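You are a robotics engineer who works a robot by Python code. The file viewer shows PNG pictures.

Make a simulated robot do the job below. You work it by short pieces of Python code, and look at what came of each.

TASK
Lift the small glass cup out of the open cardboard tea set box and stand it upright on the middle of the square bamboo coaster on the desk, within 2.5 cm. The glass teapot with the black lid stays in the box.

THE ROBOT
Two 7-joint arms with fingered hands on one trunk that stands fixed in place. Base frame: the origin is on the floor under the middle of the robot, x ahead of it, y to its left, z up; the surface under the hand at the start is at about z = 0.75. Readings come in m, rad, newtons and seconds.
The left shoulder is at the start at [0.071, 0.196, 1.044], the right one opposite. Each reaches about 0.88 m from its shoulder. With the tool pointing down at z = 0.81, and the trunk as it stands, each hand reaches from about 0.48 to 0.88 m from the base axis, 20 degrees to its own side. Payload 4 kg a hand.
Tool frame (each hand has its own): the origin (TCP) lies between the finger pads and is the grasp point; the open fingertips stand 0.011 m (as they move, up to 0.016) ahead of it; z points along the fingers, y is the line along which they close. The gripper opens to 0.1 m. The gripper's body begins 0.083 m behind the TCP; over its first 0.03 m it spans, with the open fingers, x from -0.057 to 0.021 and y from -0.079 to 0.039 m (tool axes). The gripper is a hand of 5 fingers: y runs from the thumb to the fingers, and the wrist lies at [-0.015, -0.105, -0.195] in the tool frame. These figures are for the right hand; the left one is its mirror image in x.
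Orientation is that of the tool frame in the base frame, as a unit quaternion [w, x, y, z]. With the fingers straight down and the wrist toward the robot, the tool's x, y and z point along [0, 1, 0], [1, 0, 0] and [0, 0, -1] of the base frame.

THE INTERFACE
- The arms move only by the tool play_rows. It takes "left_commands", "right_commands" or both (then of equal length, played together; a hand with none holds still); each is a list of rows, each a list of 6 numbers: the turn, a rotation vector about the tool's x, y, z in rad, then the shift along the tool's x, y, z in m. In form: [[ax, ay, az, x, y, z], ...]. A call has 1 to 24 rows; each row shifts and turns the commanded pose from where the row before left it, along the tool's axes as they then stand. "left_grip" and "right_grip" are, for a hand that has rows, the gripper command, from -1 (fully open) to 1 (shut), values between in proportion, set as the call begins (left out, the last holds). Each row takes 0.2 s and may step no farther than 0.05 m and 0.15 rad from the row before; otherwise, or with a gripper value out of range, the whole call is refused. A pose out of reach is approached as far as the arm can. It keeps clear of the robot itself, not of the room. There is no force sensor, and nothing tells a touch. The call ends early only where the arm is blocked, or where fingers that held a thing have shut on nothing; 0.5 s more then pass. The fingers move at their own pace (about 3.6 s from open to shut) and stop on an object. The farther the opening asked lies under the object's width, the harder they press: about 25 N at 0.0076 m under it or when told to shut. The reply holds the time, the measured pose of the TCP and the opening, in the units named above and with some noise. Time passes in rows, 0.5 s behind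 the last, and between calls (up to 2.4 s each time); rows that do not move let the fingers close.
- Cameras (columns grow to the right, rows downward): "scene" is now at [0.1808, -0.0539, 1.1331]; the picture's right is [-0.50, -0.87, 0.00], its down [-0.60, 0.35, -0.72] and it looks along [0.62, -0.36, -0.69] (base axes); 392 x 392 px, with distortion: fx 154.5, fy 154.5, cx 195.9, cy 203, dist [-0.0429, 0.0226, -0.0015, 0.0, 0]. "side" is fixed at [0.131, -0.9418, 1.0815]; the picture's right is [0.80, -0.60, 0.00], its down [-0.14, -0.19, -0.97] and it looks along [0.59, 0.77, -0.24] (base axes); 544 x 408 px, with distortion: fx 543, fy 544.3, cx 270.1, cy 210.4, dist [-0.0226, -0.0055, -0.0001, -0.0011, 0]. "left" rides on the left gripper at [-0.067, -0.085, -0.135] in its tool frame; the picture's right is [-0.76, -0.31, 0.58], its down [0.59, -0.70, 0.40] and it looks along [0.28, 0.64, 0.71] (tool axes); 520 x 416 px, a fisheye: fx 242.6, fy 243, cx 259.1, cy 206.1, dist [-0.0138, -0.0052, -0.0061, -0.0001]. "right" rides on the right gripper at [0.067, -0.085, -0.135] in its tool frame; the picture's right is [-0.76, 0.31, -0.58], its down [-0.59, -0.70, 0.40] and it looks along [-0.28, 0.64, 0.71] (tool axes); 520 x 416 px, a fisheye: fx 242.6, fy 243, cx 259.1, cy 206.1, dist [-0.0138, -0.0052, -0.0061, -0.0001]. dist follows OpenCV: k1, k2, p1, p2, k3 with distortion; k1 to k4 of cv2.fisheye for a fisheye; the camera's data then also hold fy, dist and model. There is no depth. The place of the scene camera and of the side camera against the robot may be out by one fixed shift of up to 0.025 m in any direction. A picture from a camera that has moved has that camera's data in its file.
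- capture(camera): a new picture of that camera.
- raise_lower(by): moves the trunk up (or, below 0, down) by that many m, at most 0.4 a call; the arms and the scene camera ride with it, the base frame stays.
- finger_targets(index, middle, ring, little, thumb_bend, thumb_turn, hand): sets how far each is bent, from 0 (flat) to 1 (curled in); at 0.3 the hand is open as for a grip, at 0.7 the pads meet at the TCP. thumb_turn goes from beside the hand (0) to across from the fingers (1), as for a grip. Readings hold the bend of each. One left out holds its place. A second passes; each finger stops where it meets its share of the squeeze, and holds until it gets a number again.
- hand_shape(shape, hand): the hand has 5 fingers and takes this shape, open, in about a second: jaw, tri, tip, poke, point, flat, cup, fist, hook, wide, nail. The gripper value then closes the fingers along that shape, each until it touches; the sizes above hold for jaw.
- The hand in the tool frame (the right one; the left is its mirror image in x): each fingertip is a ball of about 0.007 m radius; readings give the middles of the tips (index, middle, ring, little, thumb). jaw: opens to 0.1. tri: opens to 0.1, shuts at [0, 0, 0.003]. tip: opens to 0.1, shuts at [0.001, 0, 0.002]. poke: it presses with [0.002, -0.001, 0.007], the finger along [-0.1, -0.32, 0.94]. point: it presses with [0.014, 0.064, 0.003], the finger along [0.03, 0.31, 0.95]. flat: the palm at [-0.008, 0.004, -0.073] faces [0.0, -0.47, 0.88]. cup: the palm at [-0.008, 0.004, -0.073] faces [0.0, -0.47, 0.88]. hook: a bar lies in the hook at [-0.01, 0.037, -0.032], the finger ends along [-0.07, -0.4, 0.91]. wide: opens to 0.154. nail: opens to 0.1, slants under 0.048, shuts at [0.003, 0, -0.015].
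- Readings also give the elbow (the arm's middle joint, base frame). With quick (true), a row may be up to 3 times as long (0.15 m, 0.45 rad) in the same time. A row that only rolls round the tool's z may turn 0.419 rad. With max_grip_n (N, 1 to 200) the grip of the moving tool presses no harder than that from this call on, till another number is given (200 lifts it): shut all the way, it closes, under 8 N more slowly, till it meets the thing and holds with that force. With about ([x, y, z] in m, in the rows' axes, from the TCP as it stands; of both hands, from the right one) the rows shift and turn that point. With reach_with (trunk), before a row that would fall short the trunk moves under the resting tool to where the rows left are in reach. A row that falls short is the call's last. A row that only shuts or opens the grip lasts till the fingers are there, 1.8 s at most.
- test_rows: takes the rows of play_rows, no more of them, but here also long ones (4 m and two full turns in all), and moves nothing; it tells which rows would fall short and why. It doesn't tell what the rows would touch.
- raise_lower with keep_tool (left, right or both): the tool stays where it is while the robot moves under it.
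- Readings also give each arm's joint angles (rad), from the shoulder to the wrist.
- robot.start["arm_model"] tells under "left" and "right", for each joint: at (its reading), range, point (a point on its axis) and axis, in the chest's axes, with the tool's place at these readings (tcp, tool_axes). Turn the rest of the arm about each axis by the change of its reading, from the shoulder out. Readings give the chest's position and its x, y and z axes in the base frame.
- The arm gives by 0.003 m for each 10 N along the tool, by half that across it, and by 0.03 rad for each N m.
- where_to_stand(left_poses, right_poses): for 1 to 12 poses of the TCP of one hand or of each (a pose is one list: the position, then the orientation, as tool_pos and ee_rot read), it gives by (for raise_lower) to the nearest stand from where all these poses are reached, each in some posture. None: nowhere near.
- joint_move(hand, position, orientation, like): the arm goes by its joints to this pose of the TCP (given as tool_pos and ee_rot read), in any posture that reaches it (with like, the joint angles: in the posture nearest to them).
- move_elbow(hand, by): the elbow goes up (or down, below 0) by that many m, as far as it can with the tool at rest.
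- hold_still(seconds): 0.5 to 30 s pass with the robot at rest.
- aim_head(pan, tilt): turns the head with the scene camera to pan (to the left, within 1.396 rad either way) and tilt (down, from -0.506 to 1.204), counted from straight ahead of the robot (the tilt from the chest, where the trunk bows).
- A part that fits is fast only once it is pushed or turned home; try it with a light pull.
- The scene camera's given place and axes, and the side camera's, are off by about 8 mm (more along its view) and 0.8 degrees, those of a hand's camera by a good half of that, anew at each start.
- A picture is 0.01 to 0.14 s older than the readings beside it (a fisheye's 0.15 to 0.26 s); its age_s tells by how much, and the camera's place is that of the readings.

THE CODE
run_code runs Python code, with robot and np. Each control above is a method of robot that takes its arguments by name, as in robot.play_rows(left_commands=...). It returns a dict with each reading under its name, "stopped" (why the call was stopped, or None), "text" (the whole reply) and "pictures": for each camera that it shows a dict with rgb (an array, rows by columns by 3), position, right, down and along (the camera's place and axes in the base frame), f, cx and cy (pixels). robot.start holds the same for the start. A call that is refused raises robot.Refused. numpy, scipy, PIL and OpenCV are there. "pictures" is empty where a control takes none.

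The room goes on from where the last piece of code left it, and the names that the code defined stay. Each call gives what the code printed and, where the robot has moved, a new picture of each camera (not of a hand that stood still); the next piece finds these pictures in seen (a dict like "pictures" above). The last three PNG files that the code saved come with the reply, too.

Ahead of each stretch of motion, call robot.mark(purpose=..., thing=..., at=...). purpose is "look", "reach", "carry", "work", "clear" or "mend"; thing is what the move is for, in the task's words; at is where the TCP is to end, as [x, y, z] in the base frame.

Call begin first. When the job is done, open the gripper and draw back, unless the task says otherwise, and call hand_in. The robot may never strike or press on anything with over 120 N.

Request:
begin()

```text
The code runs in /workdir/runs/start0.
time_s: 0.0
left_tool_pos: [0.6192, -0.0738, 1.0662]
left_ee_rot: [0.0, 0.707, 0.707, 0.0]
left_opening: 0.0999
left_shape: jaw
left_bend: [0.3, 0.3, 0.3, 0.3, 0.3, 0.98]
left_fingertips: [[-0.006, 0.0547, 0.0006], [0.0106, 0.0575, 0.0034], [0.0272, 0.0572, 0.0002], [0.0435, 0.0526, -0.0208], [-0.0002, -0.0575, 0.0027]]
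left_joint angles: [1.682, -0.072, -0.74, 1.333, 0.557, -2.011, 0.834]
left_elbow: [0.4125, 0.148, 1.0476]
right_tool_pos: [0.3631, -0.4866, 0.9984]
right_ee_rot: [0.001, 0.708, 0.707, -0.001]
right_opening: 0.0997
right_shape: jaw
right_bend: [0.3, 0.3, 0.3, 0.3, 0.3, 0.98]
right_fingertips: [[0.0061, 0.0544, 0.0004], [-0.0109, 0.0573, 0.004], [-0.0281, 0.0571, 0.0002], [-0.0425, 0.0535, -0.0209], [0.0006, -0.0583, 0.0033]]
right_joint angles: [-0.105, 1.206, 1.129, 2.077, 1.461, -1.827, 0.176]
right_elbow: [0.0578, -0.526, 0.9492]
trunk travel left (down, up): [-0.244, 0.503]
chest position: [0.0515, -0.0007, 1.0473]
chest axes: [[0.9853, -0.0002, -0.1708], [0.0003, 1.0, 0.0002], [0.1708, -0.0002, 0.9853]]
head pan, tilt: [-0.522, 0.766]
at 0 s; pictures: scene, right, left, side
```

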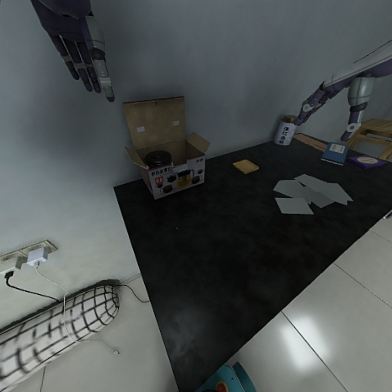

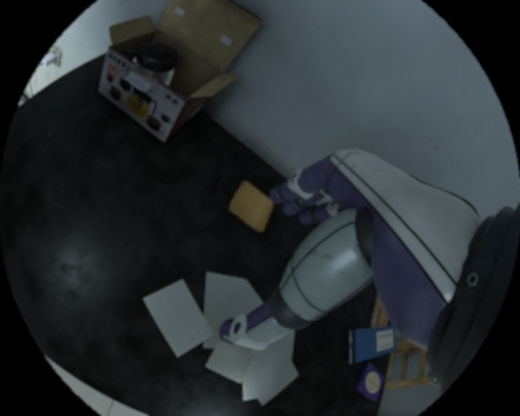

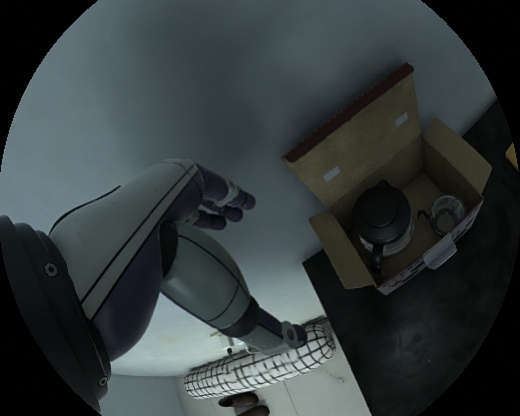

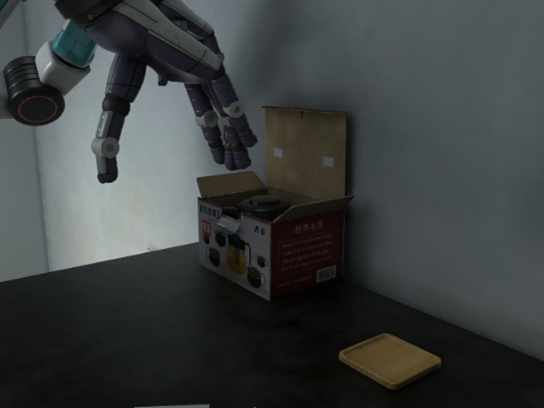

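```python
import numpy as np, cv2
from PIL import Image
S=robot.start
print(S.keys())
for k,p in S['pictures'].items():
    print(k,{a:b for a,b in p.items() if a!='rgb'})
print(S['arm_model'])
def crop(p,x0,y0,x1,y1,s,name,gain=1.0,gamma=1.0):
    im=p['rgb'][y0:y1,x0:x1].astype(np.float32)/255
    im=np.clip(im*gain,0,1)**gamma
    im=(im*255).astype(np.uint8)
    im=cv2.resize(im,None,fx=s,fy=s,interpolation=cv2.INTER_CUBIC)
    Image.fromarray(im).save(name)
P=S['pictures']
crop(P['left'],300,100,520,310,5,'a.png',1.6,0.7)
crop(P['right'],80,0,290,250,4,'b.png',1.6,0.7)
crop(P['scene'],100,80,280,220,6,'c.png',1.3,0.7)
```

```text
dict_keys(['stopped', 'text', 'time_s', 'left_tool_pos', 'left_ee_rot', 'left_opening', 'left_shape', 'left_bend', 'left_fingertips', 'left_joint angles', 'left_elbow', 'right_tool_pos', 'right_ee_rot', 'right_opening', 'right_shape', 'right_bend', 'right_fingertips', 'right_joint angles', 'right_elbow', 'trunk travel left (down, up)', 'chest position', 'chest axes', 'head pan, tilt', 'pictures', 'arm_model'])
scene {'position': array([ 0.1808, -0.0539,  1.1331]), 'right': array([-0.4983, -0.867 ,  0.    ]), 'down': array([-0.6013,  0.3455, -0.7204]), 'along': array([ 0.6246, -0.359 , -0.6935]), 'f': 154.5, 'cx': 195.9, 'cy': 203.0, 'fy': 154.5, 'dist': array([-0.0429,  0.0226, -0.0015,  0.    ,  0.    ]), 'model': 'radial', 'age_s': 0.031}
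right {'position': array([ 0.2748, -0.42  ,  1.1349]), 'right': array([ 0.3077, -0.7561,  0.5776]), 'down': array([-0.7025, -0.59  , -0.3981]), 'along': array([ 0.6417, -0.2834, -0.7127]), 'f': 242.6, 'cx': 259.1, 'cy': 206.1, 'fy': 243.0, 'dist': array([-0.0138, -0.0052, -0.0061, -0.0001]), 'model': 'fisheye', 'age_s': 0.178}
left {'position': array([ 0.5353, -0.1422,  1.2019]), 'right': array([-0.3073, -0.757 , -0.5767]), 'down': array([-0.7033,  0.5889, -0.3982]), 'along': array([ 0.6411,  0.2832, -0.7133]), 'f': 242.6, 'cx': 259.1, 'cy': 206.1, 'fy': 243.0, 'dist': array([-0.0138, -0.0052, -0.0061, -0.0001]), 'model': 'fisheye', 'age_s': 0.168}
side {'position': array([ 0.131 , -0.9418,  1.0815]), 'right': array([ 0.7975, -0.6033,  0.    ]), 'down': array([-0.1433, -0.1895, -0.9714]), 'along': array([ 0.586 ,  0.7747, -0.2376]), 'f': 543.0, 'cx': 270.1, 'cy': 210.4, 'fy': 544.3, 'dist': array([-0.0226, -0.0055, -0.0001, -0.0011,  0.    ]), 'model': 'radial', 'age_s': 0.095}
{'left': {'at': [1.68232, -0.07208, -0.74019, 1.33343, 0.55746, -2.0101, 0.83444], 'range': [[-1.15192, 2.96706], [-0.40143, 2.56563], [-2.56563, 2.56563], [0.03491, 2.51327], [-2.86234, 2.86234], [-2.00713, 2.00713], [-3.00197, 3.00197]], 'point': [[0.0195, 0.1254, 0.0002], [0.0195, 0.1964, 0.0002], [0.1216, 0.189, 0.0117], [0.3557, 0.1512, 0.0606], [0.3967, 0.0859, 0.1331], [0.4195, -0.0586, 0.2913], [0.4596, -0.0586, 0.2536]], 'axis': [[0.0, -1.0, 0.0002], [-0.1117, 0.0002, 0.9937], [-0.9912, 0.0721, -0.1114], [0.0224, -0.7365, -0.676], [-0.106, 0.6707, -0.7342], [-0.5069, -0.6716, -0.5403], [-0.7292, -0.0002, 0.6843]], 'slides': [False, False, False, False, False, False, False], 'tcp': [0.5564, -0.0736, 0.1171], 'tool_axes': [[-0.0002, 1.0, 0.0], [0.9854, 0.0002, 0.1705], [0.1705, 0.0001, -0.9854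]]}, 'right': {'at': [-0.10524, 1.20567, 1.12975, 2.07712, 1.46014, -1.82719, 0.17575], 'range': [[-1.15192, 2.96706], [-0.40143, 2.56563], [-2.56563, 2.56563], [0.03491, 2.51327], [-2.86234, 2.86234], [-2.00713, 2.00713], [-3.00197, 3.00197]], 'point': [[0.0195, -0.125, 0.0003], [0.0195, -0.196, 0.0003], [0.0157, -0.2922, -0.0363], [0.0223, -0.5264, -0.0974], [0.0762, -0.5387, -0.0071], [0.1767, -0.502, 0.1798], [0.2168, -0.502, 0.1422]], 'axis': [[0.0, -1.0, 0.0002], [-0.9945, 0.0001, 0.1047], [-0.0374, -0.9341, -0.355], [-0.8576, -0.1523, 0.4912], [0.4667, 0.1706, 0.8678], [0.1199, -0.9844, 0.129], [0.7292, -0.0009, -0.6843]], 'slides': [False, False, False, False, False, False, False], 'tcp': [0.3136, -0.4872, 0.0057], 'tool_axes': [[-0.0002, 1.0, -0.0015], [0.9854, 0.0005, 0.1705], [0.1705, -0.0015, -0.9854]]}}
at 0 s; pictures: a.png, b.png, c.png
```

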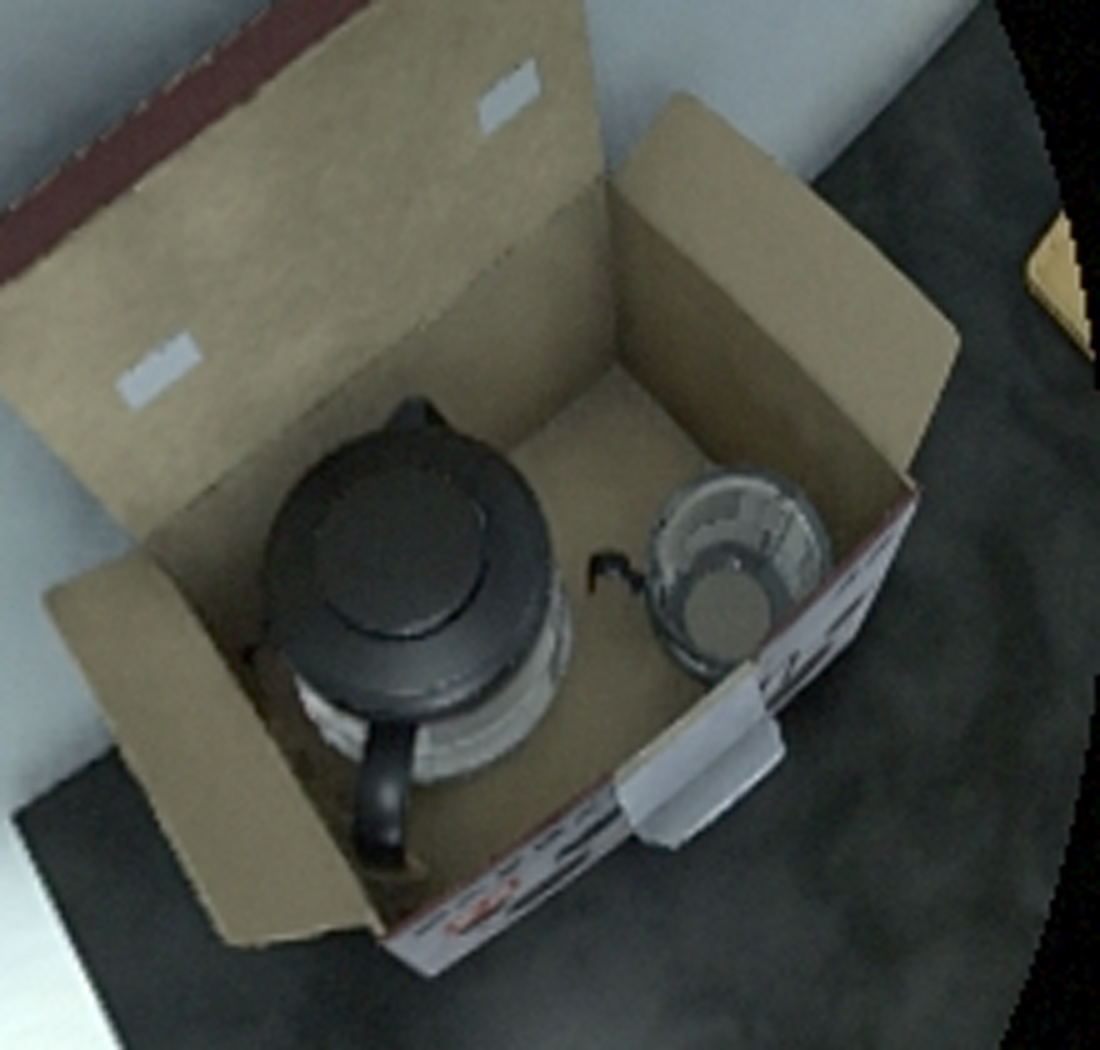

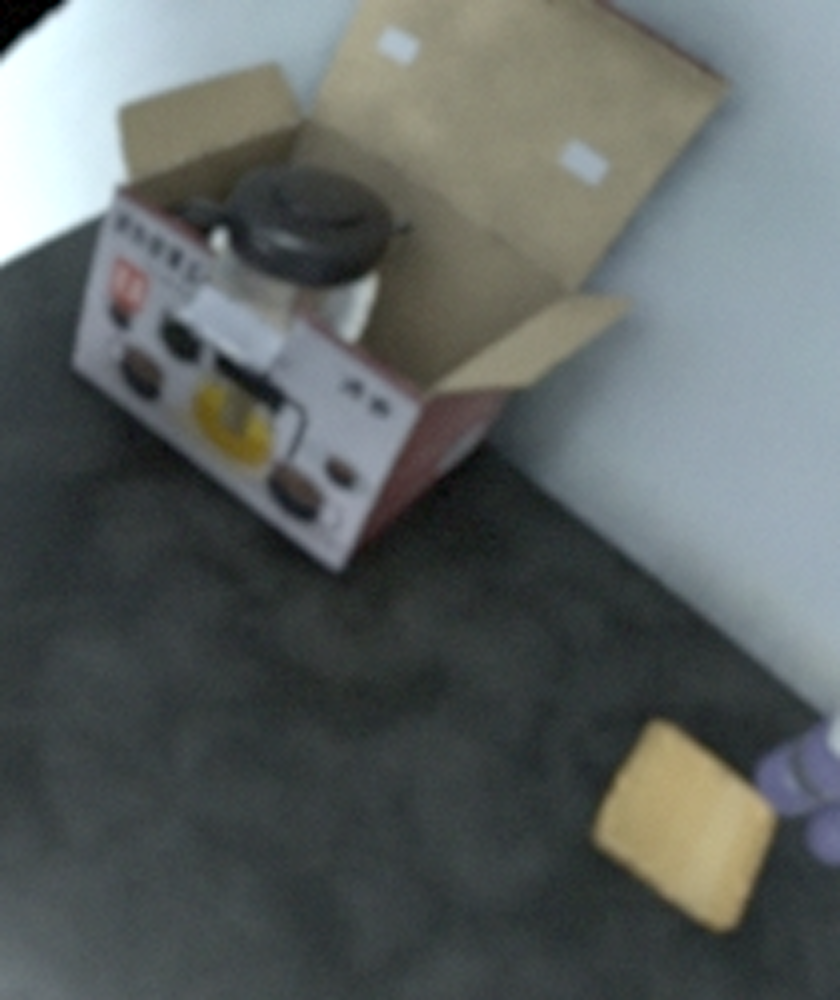

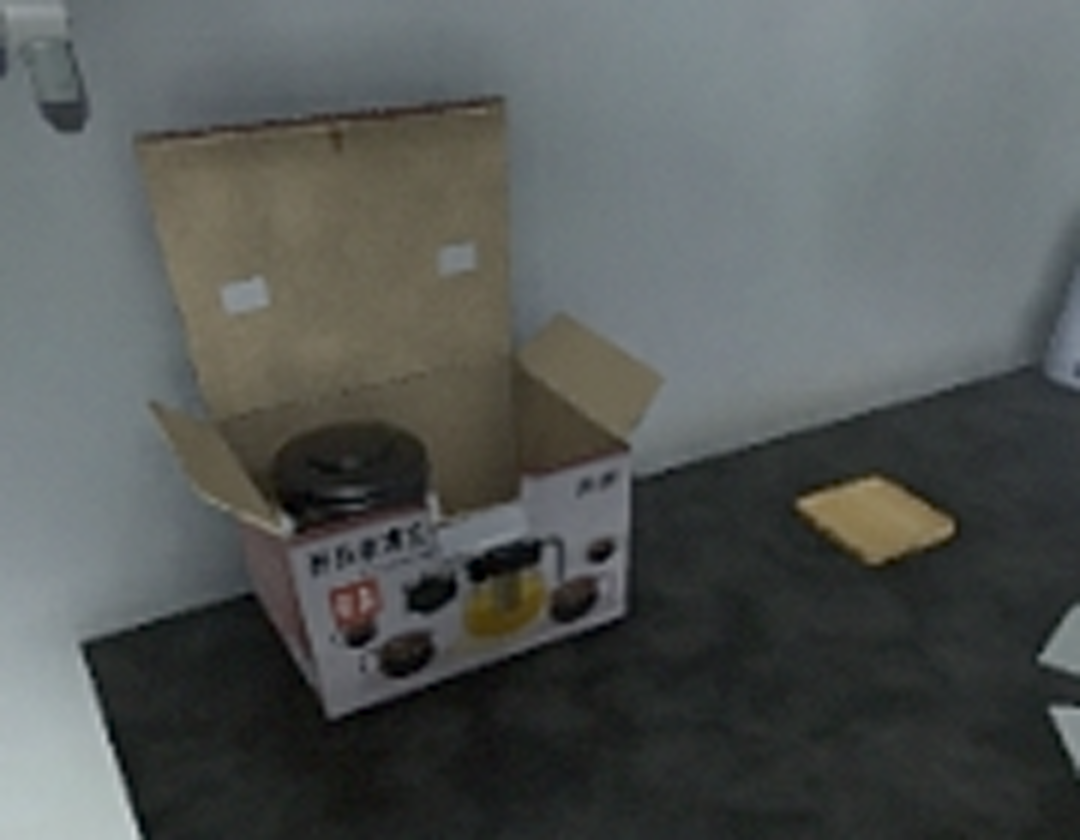

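```python
def avg(cam,n=6):
    ps=[]
    for i in range(n):
        r=robot.capture(camera=cam); ps.append(r['pictures'][cam])
    p=dict(ps[-1]); p['rgb']=np.mean([q['rgb'].astype(np.float32) for q in ps],0)
    for k in ['position','right','down','along']:
        p[k]=np.mean([q[k] for q in ps],0)
    return p
A={c:avg(c,5) for c in ['left','right','scene','side']}
def KD(p): return np.array([[p['f'],0,p['cx']],[0,p['fy'],p['cy']],[0,0,1.]]),np.array(p['dist'],float)
def Rm(p): return np.stack([p['right'],p['down'],p['along']],1)
def ray(p,uv):
    K,D=KD(p); u=np.array(uv,float).reshape(-1,1,2)
    n=(cv2.fisheye.undistortPoints(u,K,D) if p['model']=='fisheye' else cv2.undistortPoints(u,K,D)).reshape(2)
    d=Rm(p)@np.array([n[0],n[1],1]); return np.array(p['position']),d/np.linalg.norm(d)
def proj(p,X):
    X=np.atleast_2d(np.array(X,float)); K,D=KD(p)
    Xc=(X-p['position'])@Rm(p)
    if p['model']=='fisheye':
        r=np.hypot(Xc[:,0],Xc[:,1]); th=np.arctan2(r,Xc[:,2])
        td=th*(1+D[0]*th**2+D[1]*th**4+D[2]*th**6+D[3]*th**8)
        return np.stack([K[0,0]*td*Xc[:,0]/r+K[0,2],K[1,1]*td*Xc[:,1]/r+K[1,2]],1)
    return cv2.projectPoints(Xc.reshape(-1,1,3),np.zeros(3),np.zeros(3),K,D)[0].reshape(-1,2)
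def onz(p,uv,z):
    o,d=ray(p,uv); return o+d*(z-o[2])/d[2]
def tri(obs):
    M=np.zeros((3,3));b=np.zeros(3)
    rs=[ray(p,uv) for p,uv in obs]
    for o,d in rs:
        Q=np.eye(3)-np.outer(d,d);M+=Q;b+=Q@o
    X=np.linalg.solve(M,b)
    return X,[round(float(np.linalg.norm(np.cross(X-o,d))),4) for o,d in rs]
def crop(p,x0,y0,x1,y1,s,name,gain=1.0,gamma=1.0,pts=None,grid=0):
    im=p['rgb'][y0:y1,x0:x1].astype(np.float32)/255
    im=np.clip(im*gain,0,1)**gamma
    im=cv2.resize(im,None,fx=s,fy=s,interpolation=cv2.INTER_CUBIC)
    im=np.ascontiguousarray((np.clip(im,0,1)*255).astype(np.uint8))
    f=lambda u,v:(int(round((u-x0+.5)*s-.5)),int(round((v-y0+.5)*s-.5)))
    if grid:
        for u in range((x0//grid+1)*grid,x1,grid):
            cv2.line(im,(f(u,0)[0],0),(f(u,0)[0],10),(255,255,0),1);cv2.putText(im,str(u),(f(u,0)[0]-12,24),0,.4,(255,255,0),1)
        for v in range((y0//grid+1)*grid,y1,grid):
            cv2.line(im,(0,f(0,v)[1]),(10,f(0,v)[1]),(255,255,0),1);cv2.putText(im,str(v),(12,f(0,v)[1]+4),0,.4,(255,255,0),1)
    if pts is not None:
        for col,Q in pts:
            for u,v in Q:
                if np.isfinite(u) and abs(u)<5000 and abs(v)<5000: cv2.circle(im,f(u,v),1,col,-1)
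    Image.fromarray(im).save(name)
crop(A['side'],180,90,460,400,3,'a.png',1.8,0.7,grid=20)
crop(A['left'],400,180,490,260,12,'b.png',2,0.7,grid=10)
for k,p in A.items(): print(k,p['position'],p['along'])
```

```text
left [ 0.5353 -0.1422  1.2019] [ 0.6411  0.2832 -0.7133]
right [ 0.2748 -0.42    1.1349] [ 0.6417 -0.2834 -0.7127]
scene [ 0.1808 -0.0539  1.1331] [ 0.6246 -0.359  -0.6935]
side [ 0.131  -0.9418  1.0815] [ 0.586   0.7747 -0.2376]
at 0 s; pictures: a.png, b.png
```

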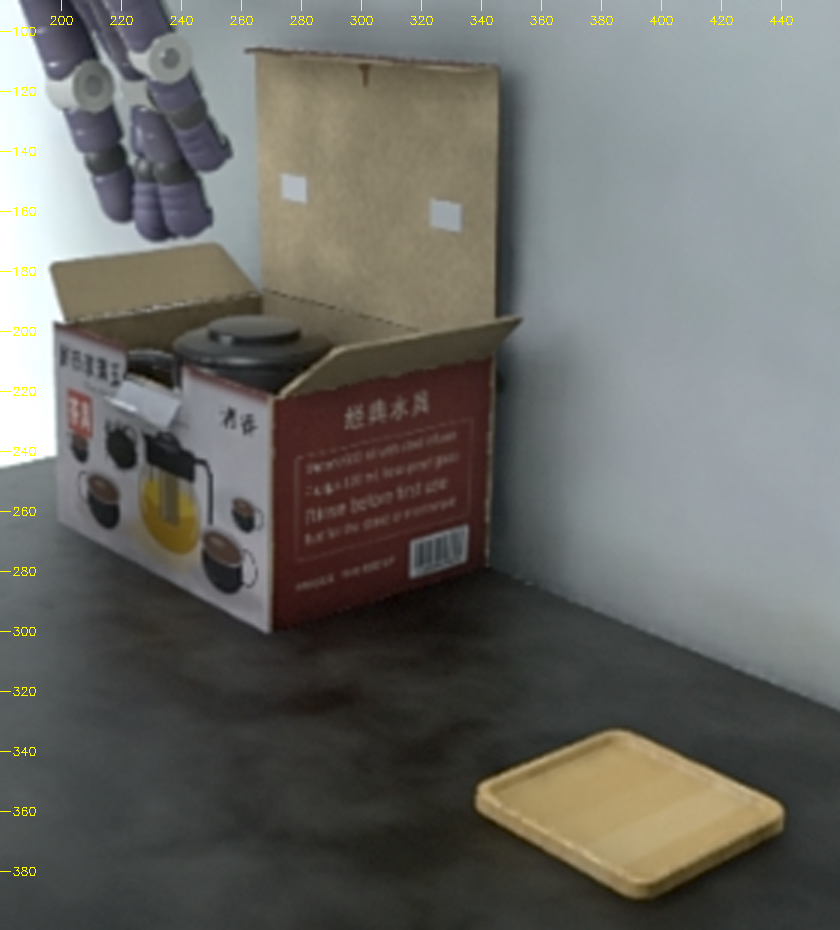

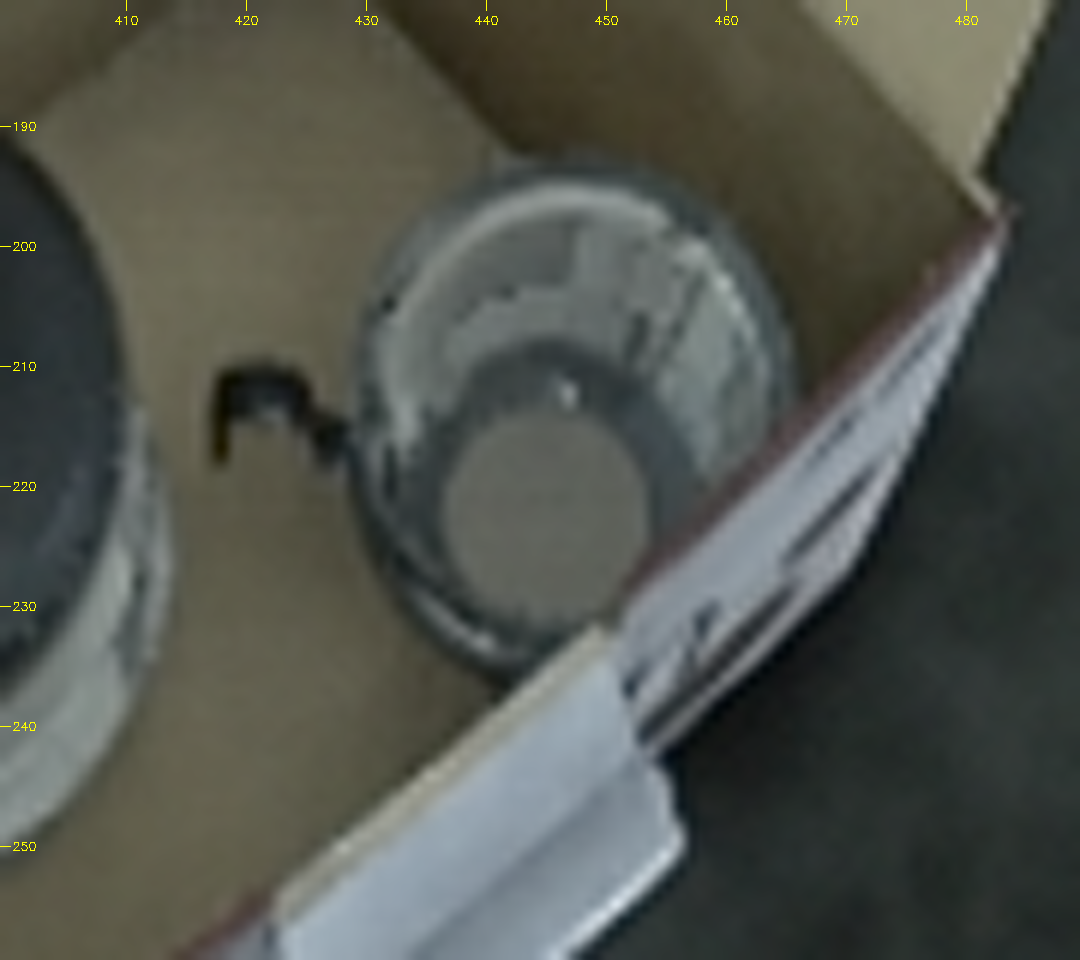

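```python
from scipy.optimize import least_squares
from scipy.spatial.transform import Rotation as Rot
def un(x0,y0,s,d): return {k:(x0+(v[0]+.5)/s-.5,y0+(v[1]+.5)/s-.5) for k,v in d.items()}
O={}
O['left']=un(300,100,5,dict(FRt=(917,490),FLt=(383,937),BRt=(608,175),BLt=(143,545),FLb=(430,976),FRb=(857,635),sL=(159,370),sR=(509,96),rfb=(683,91),rff=(960,338),lfb=(45,597),lff=(228,946),desk=(13,818)))
O['right']=un(80,0,4,dict(FRt=(422,397),FLt=(120,188),BRt=(572,291),BLt=(308,120),FLb=(73,362),FRb=(338,574),sL=(398,45),sR=(584,162),rfb=(632,301),rff=(530,384),lfb=(277,64),lff=(119,110),lidR=(729,82),cc=(686,826)))
O['scene']=un(100,80,6,dict(FRt=(630,446),FLt=(291,541),BRt=(514,354),BLt=(212,422),FLb=(331,719),FRb=(627,613),sL=(245,295),sR=(457,259),rfb=(562,313),rff=(665,380),lidR=(504,97),desk=(82,643),cc=(876,517)))
O['side']=un(180,90,3,dict(FRt=(274,398),FLt=(55,322),BLt=(262,290),FLb=(58,520),FRb=(271,632),sL=(294,188),sR=(445,215),rfb=(522,318),rff=(338,347),lfb=(217,243),lff=(50,264),lidR=(499,67),cc=(629,808)))
names=sorted({k for o in O.values() for k in o})
X0={}
for n in names:
    X0[n],e=tri([(A[c],O[c][n]) for c in O if n in O[c]]); print(n,X0[n].round(4),e)
cams=list(O)
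def adj(p,d):
    q=dict(p); R=Rot.from_rotvec(d[3:]).as_matrix()
    q['position']=p['position']+d[:3]
    for k in ['right','down','along']: q[k]=R@p[k]
    return q
sig={'left':(.003,.005),'right':(.003,.005),'scene':(.012,.009),'side':(.012,.009)}
def res(x):
    r=[]
    for i,c in enumerate(cams):
        d=x[6*i:6*i+6]; q=adj(A[c],d)
        r+=list(d[:3]/sig[c][0])+list(d[3:]/sig[c][1])
        for n,uv in O[c].items():
            j=names.index(n); r+=list((proj(q,x[24+3*j:27+3*j])[0]-uv)/0.6)
    z=lambda n:x[24+3*names.index(n)+2]
    r+=[(z('FLb')-z('FRb'))/.001,(z('desk')-z('FRb'))/.001,(z('FLt')-z('FRt'))/.001,(z('BLt')-z('FRt'))/.001,(z('BRt')-z('FRt'))/.001,(z('cc')-z('FRb')-.005)/.002]
    return np.array(r)
x0=np.concatenate([np.zeros(24)]+[X0[n] for n in names])
s=least_squares(res,x0); print(s.cost,len(s.fun))
B={c:adj(A[c],s.x[6*i:6*i+6]) for i,c in enumerate(cams)}
for i,c in enumerate(cams): print(c,s.x[6*i:6*i+6].round(4))
X={n:s.x[24+3*j:27+3*j] for j,n in enumerate(names)}
for n in names: print(n,X[n].round(4))
zt=X['FRb'][2]
for uv in [(445,222.5)]: print('cup base',onz(B['left'],uv,zt+.008))
for h in [.04,.05,.06,.07]:
    pts=np.array([onz(B['left'],uv,zt+h) for uv in [(447,192),(429.3,210),(465.5,211),(435,197.5),(460,198),(432,223),(440,231)]])
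    f=least_squares(lambda c:np.hypot(pts[:,0]-c[0],pts[:,1]-c[1])-c[2],[*pts.mean(0)[:2],.03]);print(h,f.x.round(4),f.fun.round(4))
    print('  handle',onz(B['left'],(418,211),zt+h-.01))
```

```text
BLt [ 0.7379 -0.1244  0.8816] [0.0086, 0.0065, 0.0109, 0.0036]
BRt [ 0.7325 -0.3207  0.8874] [0.0087, 0.0055, 0.0084]
FLb [ 0.5915 -0.1228  0.7614] [0.0067, 0.003, 0.0095, 0.0053]
FLt [ 0.5921 -0.1249  0.8806] [0.0072, 0.0064, 0.0089, 0.0026]
FRb [ 0.5934 -0.3275  0.7581] [0.0101, 0.0028, 0.0122, 0.005]
FRt [ 0.5955 -0.3241  0.878 ] [0.0095, 0.0018, 0.0106, 0.0049]
cc [ 0.6025 -0.5576  0.7607] [0.0056, 0.0106, 0.0067]
desk [ 0.7247 -0.0116  0.7829] [0.0008, 0.0008]
lfb [ 0.7282 -0.0902  0.9028] [0.005, 0.0034, 0.0042]
lff [ 0.609  -0.0881  0.9022] [0.004, 0.0053, 0.0031]
lidR [ 0.7417 -0.326   1.0303] [0.0072, 0.0067, 0.0033]
rfb [ 0.7316 -0.3561  0.9044] [0.0101, 0.0028, 0.0117, 0.0054]
rff [ 0.6101 -0.3563  0.9057] [0.0101, 0.0023, 0.0094, 0.0033]
sL [ 0.7359 -0.1586  0.9498] [0.0082, 0.0044, 0.0095, 0.0041]
sR [ 0.7393 -0.2882  0.9479] [0.0098, 0.0023, 0.0096, 0.0047]
19.63938371194424 136
left [ 0.0025 -0.0019  0.0022 -0.0019 -0.0018  0.0059]
right [-0.0024  0.     -0.0013  0.0049  0.0039 -0.0011]
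scene [-0.0058  0.0113 -0.01   -0.0013  0.0101 -0.0011]
side [ 0.0052  0.0183 -0.0037 -0.0092  0.0006 -0.0045]
BLt [ 0.7443 -0.1183  0.8692]
BRt [ 0.7452 -0.3221  0.8704]
FLb [ 0.5942 -0.1174  0.7485]
FLt [ 0.5956 -0.1191  0.8689]
FRb [ 0.5944 -0.3253  0.7485]
FRt [ 0.5972 -0.3225  0.8693]
cc [ 0.5983 -0.5525  0.753 ]
desk [ 7.440e-01 -5.000e-04  7.484e-01]
lfb [ 0.7327 -0.0867  0.8961]
lff [ 0.6119 -0.0852  0.8954]
lidR [ 0.7439 -0.3207  1.0203]
rfb [ 0.7343 -0.3538  0.8959]
rff [ 0.6116 -0.3549  0.8979]
sL [ 0.7424 -0.1536  0.939 ]
sR [ 0.7427 -0.2856  0.9394]
cup base [ 0.63431998 -0.28394723  0.75646403]
0.04 [ 0.6387 -0.2905  0.0366] [ 0.001  -0.0008 -0.0009 -0.0004  0.0002 -0.      0.0008]
  handle [ 0.67957775 -0.2497486   0.77846403]
0.05 [ 0.6362 -0.287   0.0357] [ 0.001  -0.0008 -0.0009 -0.0004  0.0002 -0.      0.0008]
  handle [ 0.67624584 -0.24726587  0.78846403]
0.06 [ 0.6338 -0.2835  0.0349] [ 0.001  -0.0007 -0.0008 -0.0004  0.0002 -0.      0.0008]
  handle [ 0.67291393 -0.24478313  0.79846403]
0.07 [ 0.6314 -0.28    0.034 ] [ 0.0009 -0.0007 -0.0008 -0.0004  0.0002 -0.      0.0008]
  handle [ 0.66958202 -0.2423004   0.80846403]
at 0 s; pictures: none, as the robot has not moved
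```

```python
def Rq(q): return Rot.from_quat([q[1],q[2],q[3],q[0]]).as_matrix()
def pose(r,h='right'): return np.array(r[h+'_tool_pos']),Rq(r[h+'_ee_rot'])
p0,R0=pose(S)
tips=np.array(S['right_fingertips'])@R0.T+p0
pl,Rl=pose(S,'left'); tipsl=np.array(S['left_fingertips'])@Rl.T+pl
crop(B['side'],0,0,280,200,4,'a.png',2.2,0.65,grid=20,pts=[((255,0,0),proj(B['side'],tips))])
crop(B['scene'],280,30,392,150,8,'b.png',1.5,0.65,grid=20,pts=[((255,0,0),proj(B['scene'],tips))])
crop(B['right'],200,130,520,380,3,'c.png',1.8,0.65,grid=20,pts=[((255,0,0),proj(B['right'],tips))])
# teapot
kn,e=tri([(B['left'],un(300,100,5,{'a':(401,543)})['a']),(B['side'],un(180,90,3,{'a':(254,325)})['a']),(B['right'],un(80,0,4,{'a':(315,198)})['a'])]);print('knob',kn,e)
L=un(300,100,5,dict(a=(263,590),b=(552,575),c=(405,720),d=(310,470),e=(510,470),f=(510,670),g=(300,675)))
for z in [.84,.85,.86]:
    pts=np.array([onz(B['left'],uv,z) for uv in L.values()])
    f=least_squares(lambda c:np.hypot(pts[:,0]-c[0],pts[:,1]-c[1])-c[2],[*pts.mean(0)[:2],.03]);print(z,f.x.round(4),f.fun.round(4))
print('spout',tri([(B['left'],un(300,100,5,{'a':(415,398)})['a']),(B['right'],un(80,0,4,{'a':(410,227)})['a'])]))
print('pot handle',tri([(B['left'],un(300,100,5,{'a':(380,820)})['a']),(B['right'],un(80,0,4,{'a':(185,212)})['a'])]))
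print('lid tuck',onz(B['left'],(284,158),1.02),onz(B['left'],(290,162),1.02),onz(B['left'],(405,64),1.02),onz(B['left'],(413,70),1.02))
```

```text
knob [ 0.68967499 -0.18292566  0.86485933] [0.0029, 0.0016, 0.0041]
0.84 [ 0.6957 -0.1838  0.0492] [-0.0005  0.0002  0.0007  0.0012 -0.001   0.0004 -0.0009]
0.85 [ 0.6914 -0.1827  0.0478] [-0.0005  0.0002  0.0006  0.0012 -0.001   0.0004 -0.0009]
0.86 [ 0.6871 -0.1816  0.0465] [-0.0005  0.0002  0.0006  0.0011 -0.0009  0.0004 -0.0008]
spout (array([ 0.73680309, -0.22041704,  0.85025491]), [0.0005, 0.0005])
pot handle (array([ 0.63275414, -0.13547608,  0.84631896]), [0.0026, 0.0026])
lid tuck [ 0.73760642 -0.12052274  1.02      ] [ 0.72664981 -0.1236232   1.02      ] [ 0.74110142 -0.31466049  1.02      ] [ 0.72479366 -0.31154699  1.02      ]
at 0 s; pictures: a.png, b.png, c.png
```

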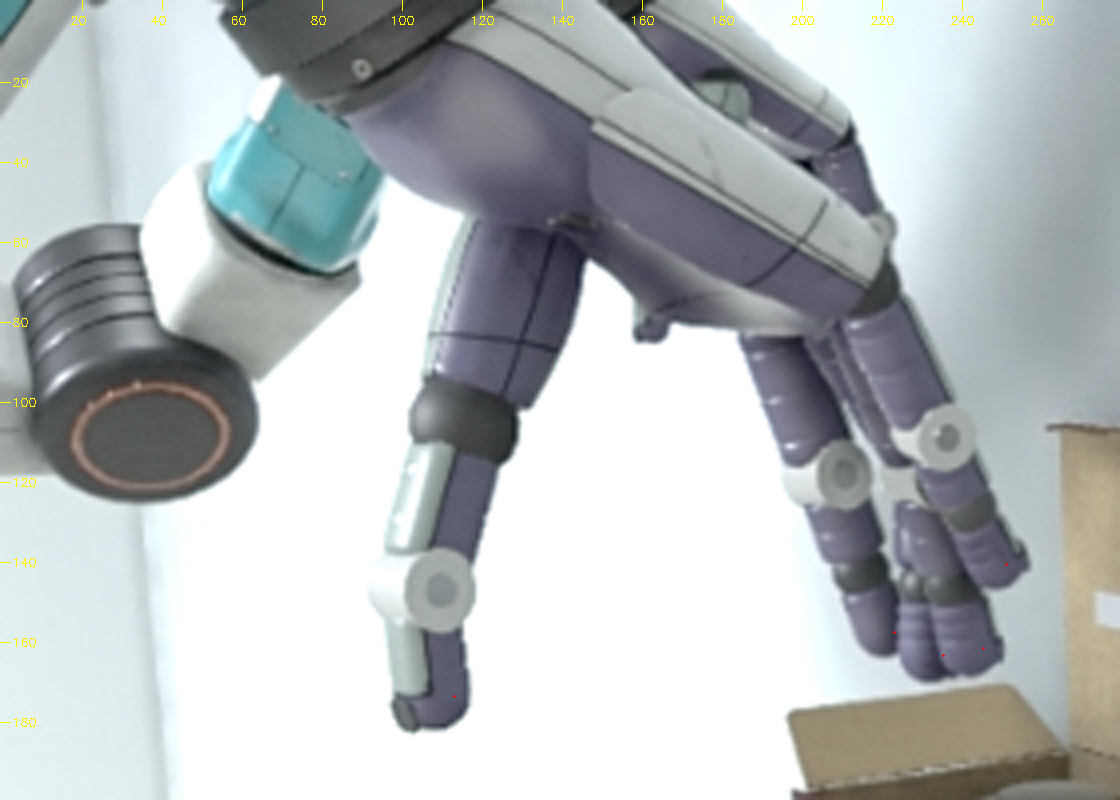

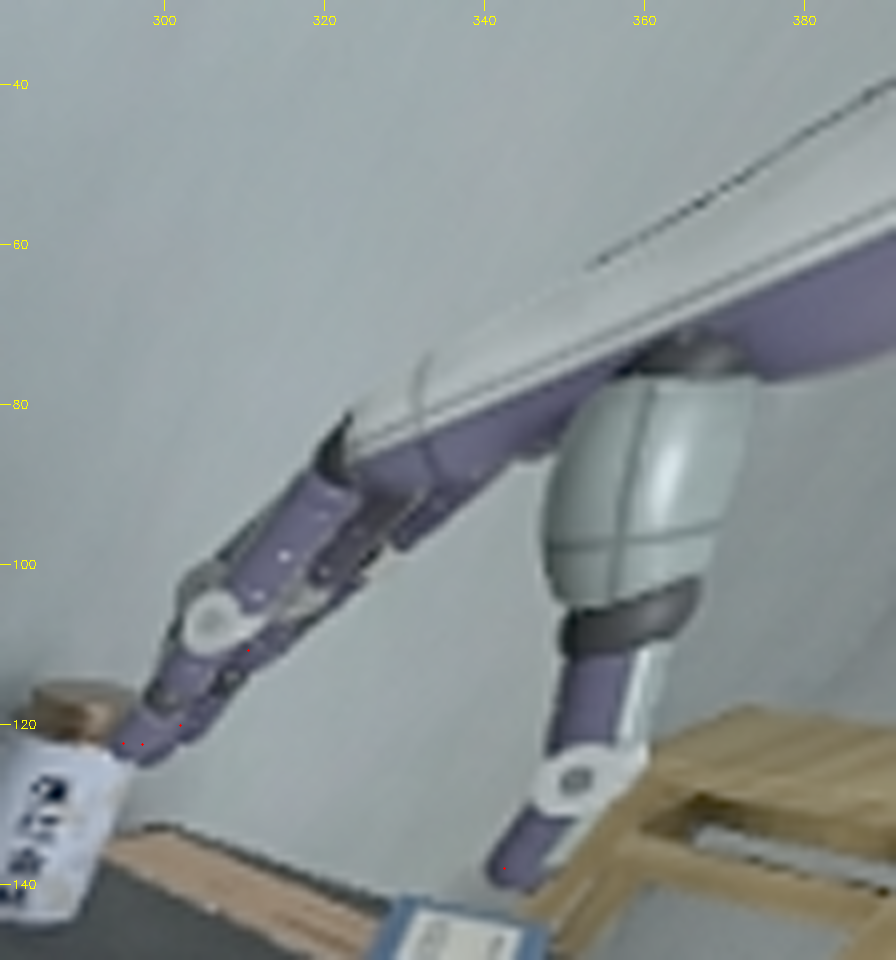

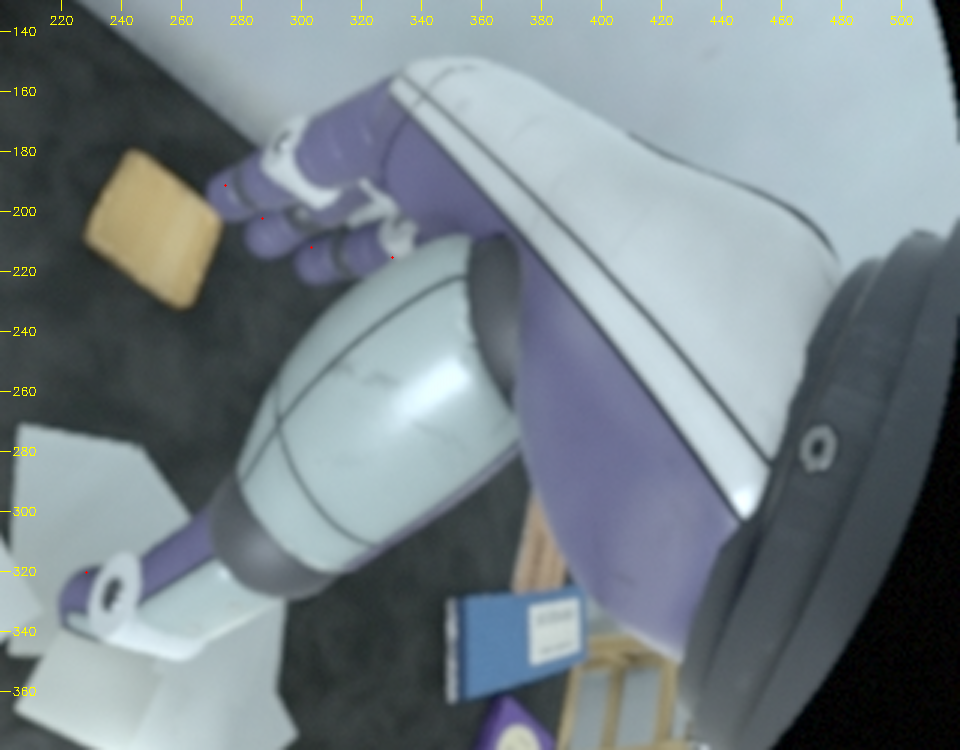

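```python
crop(A['right'],210,160,350,360,6,'a.png',2,0.7,grid=10,pts=[((255,0,0),proj(A['right'],tips))])
crop(A['left'],170,160,320,360,6,'b.png',2,0.7,grid=10,pts=[((255,0,0),proj(A['left'],tipsl))])
crop(A['scene'],30,0,130,110,9,'c.png',2.5,0.7,grid=10,pts=[((255,0,0),proj(A['scene'],tipsl))])
print(proj(A['right'],tips),proj(A['left'],tipsl),proj(A['scene'],tipsl))
for h in ['left','right']:
    p,R=pose(S,h);print(R.T@(A[h]['position']-p),(R.T@Rm(A[h])).T)
```

```text
[[271.57862559 194.33697015]
 [284.14102393 205.45636928]
 [300.45984311 215.15718335]
 [327.6573886  218.55793379]
 [224.37102859 324.04463985]] [[245.75417656 198.41189432]
 [232.87719346 208.91185906]
 [217.32026482 218.62308443]
 [188.56695248 224.40886366]
 [291.5818346  330.41700483]] [[102.88057866  95.79290139]
 [ 95.69282662  97.67161517]
 [ 87.20268996  96.70676778]
 [ 73.84773747  85.84141025]
 [106.71876044 106.67991944]]
[-0.0684 -0.0839 -0.1357] [[-0.757  -0.3073  0.5767]
 [ 0.5889 -0.7033  0.3982]
 [ 0.2832  0.6411  0.7133]]
[ 0.066089   -0.08839377 -0.13668755] [[-0.7572941   0.30876954 -0.57546093]
 [-0.58986462 -0.70166617  0.39976765]
 [-0.2804769   0.6420985   0.713497  ]]
at 0 s; pictures: a.png, b.png, c.png
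```

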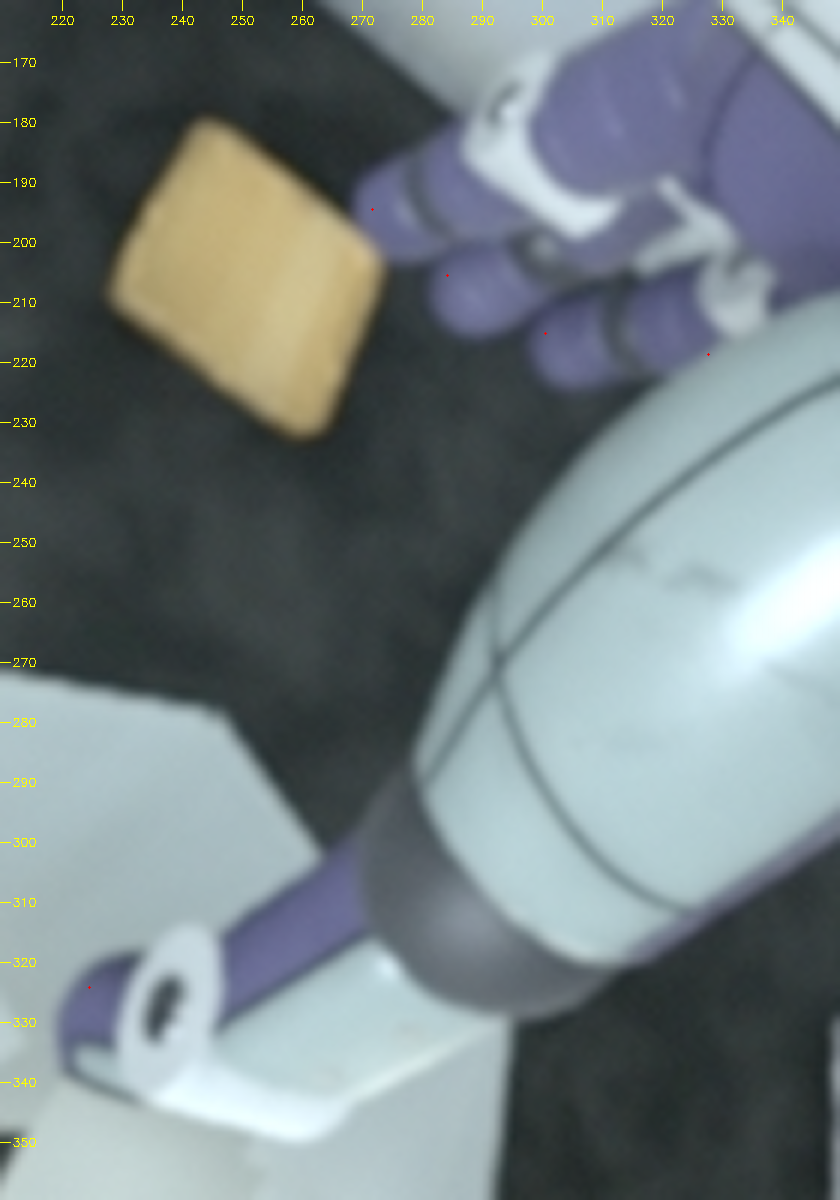

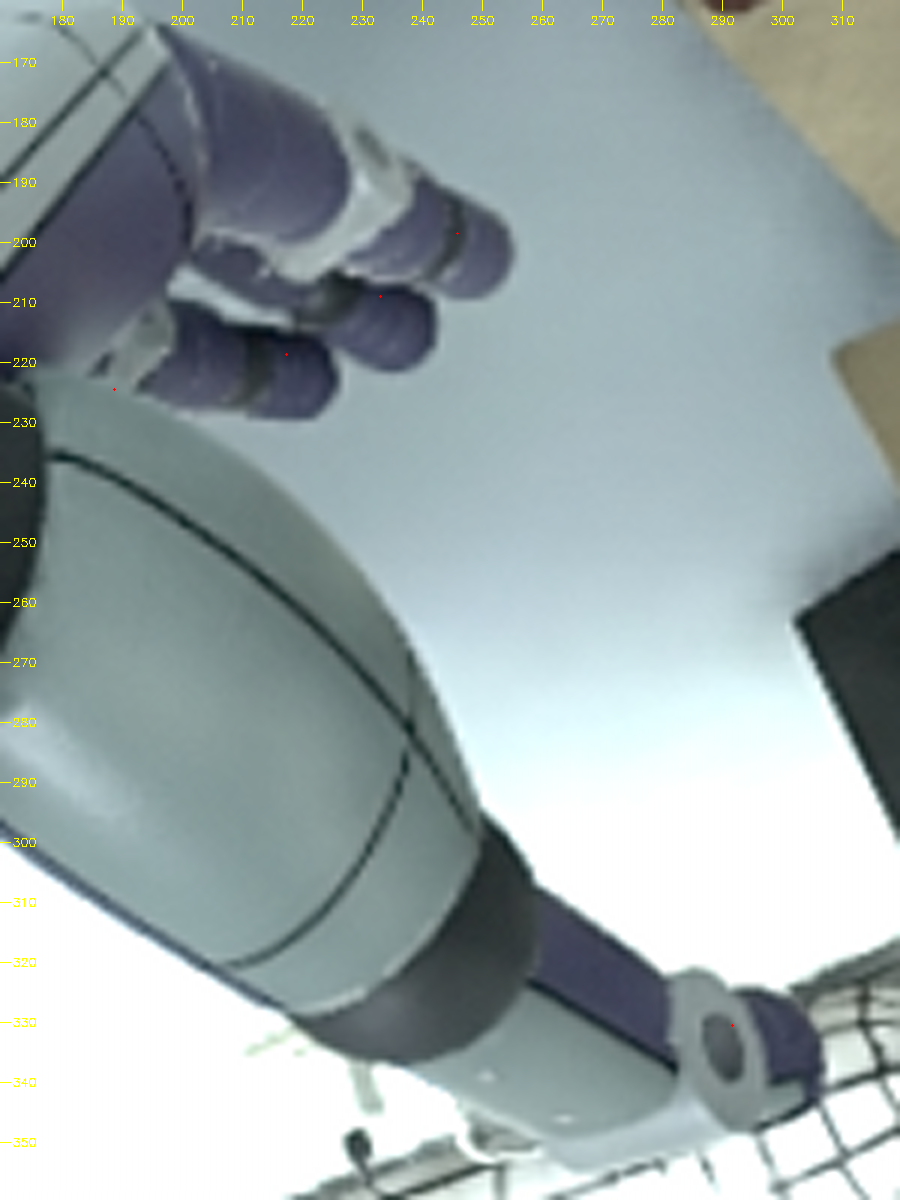

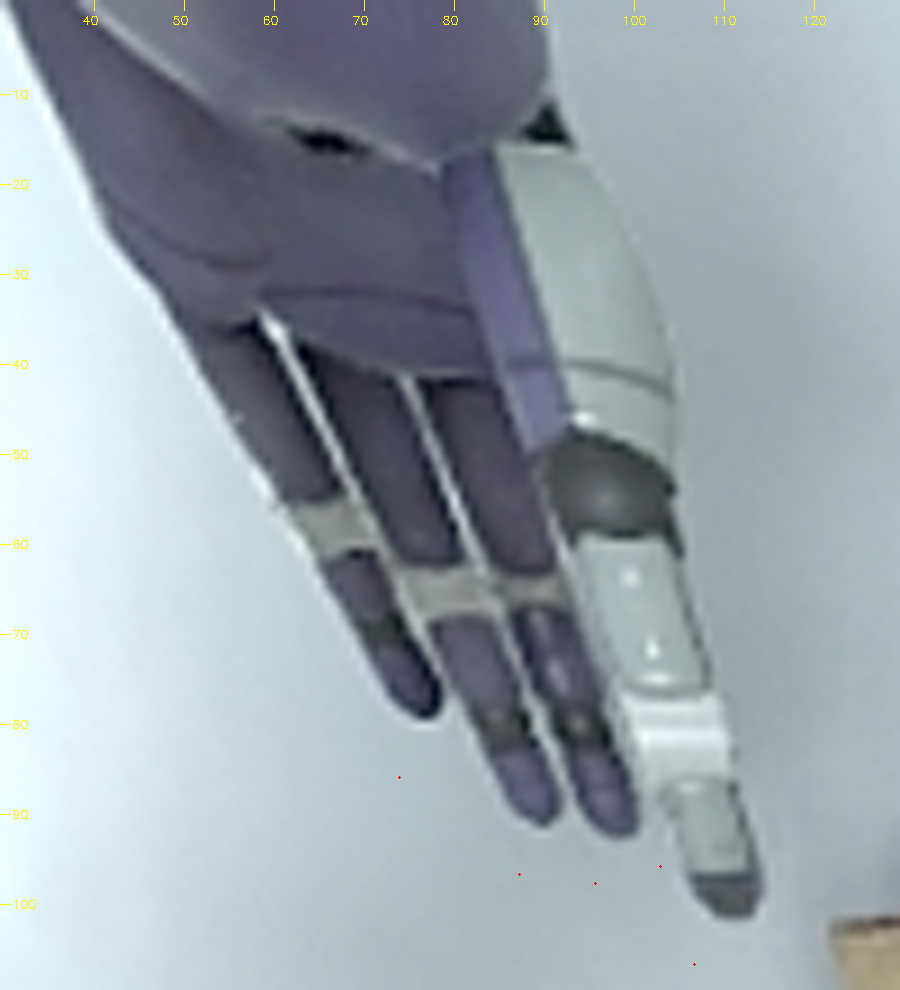

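```python
TJ=np.array([[0.006,0.0552,0.0003],[-0.011,0.0573,0.004],[-0.028,0.0575,0.0002],[-0.043,0.0535,-0.021],[0.0003,-0.058,0.003]])
tips=TJ@R0.T+p0; tipsl=(TJ*[-1,1,1])@Rl.T+pl
u1=lambda x0,y0,s,v:un(x0,y0,s,{'a':v})['a']
KN={'right':[(tips[0],(276.5,195.3)),(tips[1],(289,208)),(tips[2],(305.7,216.7)),(tips[4],(230.5,329.5))],
'left':[(tipsl[0],(247.3,201.7)),(tipsl[1],(234.7,213.7)),(tipsl[2],(218.5,221.7)),(tipsl[4],(295.5,335.3))],
'scene':[(tipsl[3],(76,76.8)),(tipsl[2],(89.3,88.5)),(tipsl[1],(97.6,89.7)),(tipsl[4],(110.3,97.8)),(tips[4],u1(280,30,8,(518,862))),(tips[0],u1(280,30,8,(140,740)))],
'side':[(tips[i],u1(0,0,4,v)) for i,v in enumerate([(877,630),(925,652),(968,648),(998,560),(437,697)])]}
def res2(x):
    r=list(res(x))
    for i,c in enumerate(cams):
        q=adj(A[c],x[6*i:6*i+6])
        for Xk,uv in KN[c]: r+=list((proj(q,Xk)[0]-uv)/(1.3 if c!='scene' else .7))
    return np.array(r)
s=least_squares(res2,s.x); print(s.cost,len(s.fun))
B={c:adj(A[c],s.x[6*i:6*i+6]) for i,c in enumerate(cams)}
DL={c:s.x[6*i:6*i+6].copy() for i,c in enumerate(cams)}
for c in cams: print(c,DL[c].round(4))
X={n:s.x[24+3*j:27+3*j] for j,n in enumerate(names)}
sd=np.sqrt(np.diag(np.linalg.inv(s.jac.T@s.jac)))
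for j,n in enumerate(names): print(n,X[n].round(4),sd[24+3*j:27+3*j].round(4))
zt=X['FRb'][2]
print('cup base',onz(B['left'],(445,222.5),zt+.008))
for h in [.05,.06,.07]:
    pts=np.array([onz(B['left'],uv,zt+h) for uv in [(447,192),(429.3,210),(465.5,211),(435,197.5),(460,198),(432,223),(440,231)]])
    f=least_squares(lambda c:np.hypot(pts[:,0]-c[0],pts[:,1]-c[1])-c[2],[*pts.mean(0)[:2],.03]);print(h,f.x.round(4))
    print('  handle',onz(B['left'],(418,211),zt+h-.01))
J={'tIP':[(425,590),(590,778),None],'tMCP':[(464,420),(632,618),(265,535)],'tbase':[None,(685,365),(490,320)],'iPIP':[(825,475),(222,620),(300,162)],'iDIP':[(860,577),(172,697),(252,190)],'iMCP':[None,(355,450),(420,120)]}
for n,(a,b,c) in J.items():
    ob=[]
    if a: ob.append((B['side'],u1(0,0,4,a)))
    if b: ob.append((B['scene'],u1(280,30,8,b)))
    if c: ob.append((B['right'],u1(200,130,3,c)))
    Y,e=tri(ob); print(n,(R0.T@(Y-p0)).round(4),e)
def onx(p,uv,x):
    o,d=ray(p,uv);o=R0.T@(o-p0);d=R0.T@d;return (o+d*(x-o[0])/d[0]).round(4)
for n,v,x in [('lMCP',(868,285),-.048),('lPIP',(932,437),-.046),('lDIP',(968,512),-.0445),('heel',(440,200),-.015),('wristring',(330,110),-.02)]:
    print(n,onx(B['side'],u1(0,0,4,v),x))
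```

```text
29.685838104828626 174
left [ 0.0037 -0.0005  0.0011 -0.0017 -0.0045  0.0076]
right [ 0.0023  0.0022 -0.0027  0.0056  0.004   0.0007]
scene [-0.0029  0.0111 -0.0098  0.0026  0.0096  0.0002]
side [ 0.0136  0.0206 -0.0059 -0.0064  0.0015  0.0005]
BLt [ 0.7457 -0.1165  0.8696] [0.0017 0.0011 0.0015]
BRt [ 0.747  -0.3197  0.8707] [0.0019 0.0012 0.0015]
FLb [ 0.5964 -0.1158  0.7495] [0.0014 0.0012 0.0018]
FLt [ 0.5977 -0.1177  0.8693] [0.0012 0.0009 0.0014]
FRb [ 0.5971 -0.323   0.7493] [0.0014 0.0011 0.0017]
FRt [ 0.5997 -0.3204  0.8696] [0.0012 0.0009 0.0013]
cc [ 0.6018 -0.5492  0.7533] [0.0017 0.0013 0.0018]
desk [0.7457 0.001  0.7493] [0.0023 0.0017 0.0019]
lfb [ 0.734  -0.0851  0.8965] [0.0019 0.0012 0.0019]
lff [ 0.6136 -0.084   0.8959] [0.0012 0.001  0.0017]
lidR [ 0.7459 -0.3185  1.0196] [0.0021 0.0013 0.0012]
rfb [ 0.7362 -0.3514  0.8959] [0.0016 0.0011 0.0014]
rff [ 0.6141 -0.3527  0.8979] [0.0011 0.0009 0.0012]
sL [ 0.7439 -0.1519  0.9391] [0.0017 0.0009 0.0015]
sR [ 0.7445 -0.2835  0.9393] [0.0015 0.001  0.0013]
cup base [ 0.6366404  -0.28176705  0.75726025]
0.05 [ 0.6384 -0.2848  0.0356]
  handle [ 0.67825534 -0.24515715  0.78926025]
0.06 [ 0.636  -0.2813  0.0347]
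  handle [ 0.67488866 -0.2426803   0.79926025]
0.07 [ 0.6335 -0.2777  0.0338]
  handle [ 0.67152197 -0.24020344  0.80926025]
tIP [-0.0008 -0.0588 -0.0188] [0.0002, 0.0002]
tMCP [ 0.0035 -0.0477 -0.0516] [0.0016, 0.0004, 0.0019]
tbase [ 0.0127 -0.0308 -0.0945] [0.0011, 0.0011]
iPIP [ 0.0095  0.042  -0.0363] [0.0006, 0.0003, 0.0007]
iDIP [ 0.0067  0.0489 -0.0132] [0.0005, 0.0007, 0.0007]
iMCP [ 0.0098  0.0273 -0.0756] [0.0016, 0.0016]
lMCP [-0.048   0.0198 -0.0794]
lPIP [-0.046   0.0359 -0.0485]
lDIP [-0.0445  0.0458 -0.0322]
heel [-0.015  -0.0556 -0.0951]
wristring [-0.02   -0.0772 -0.1103]
at 0 s; pictures: none, as the robot has not moved
```

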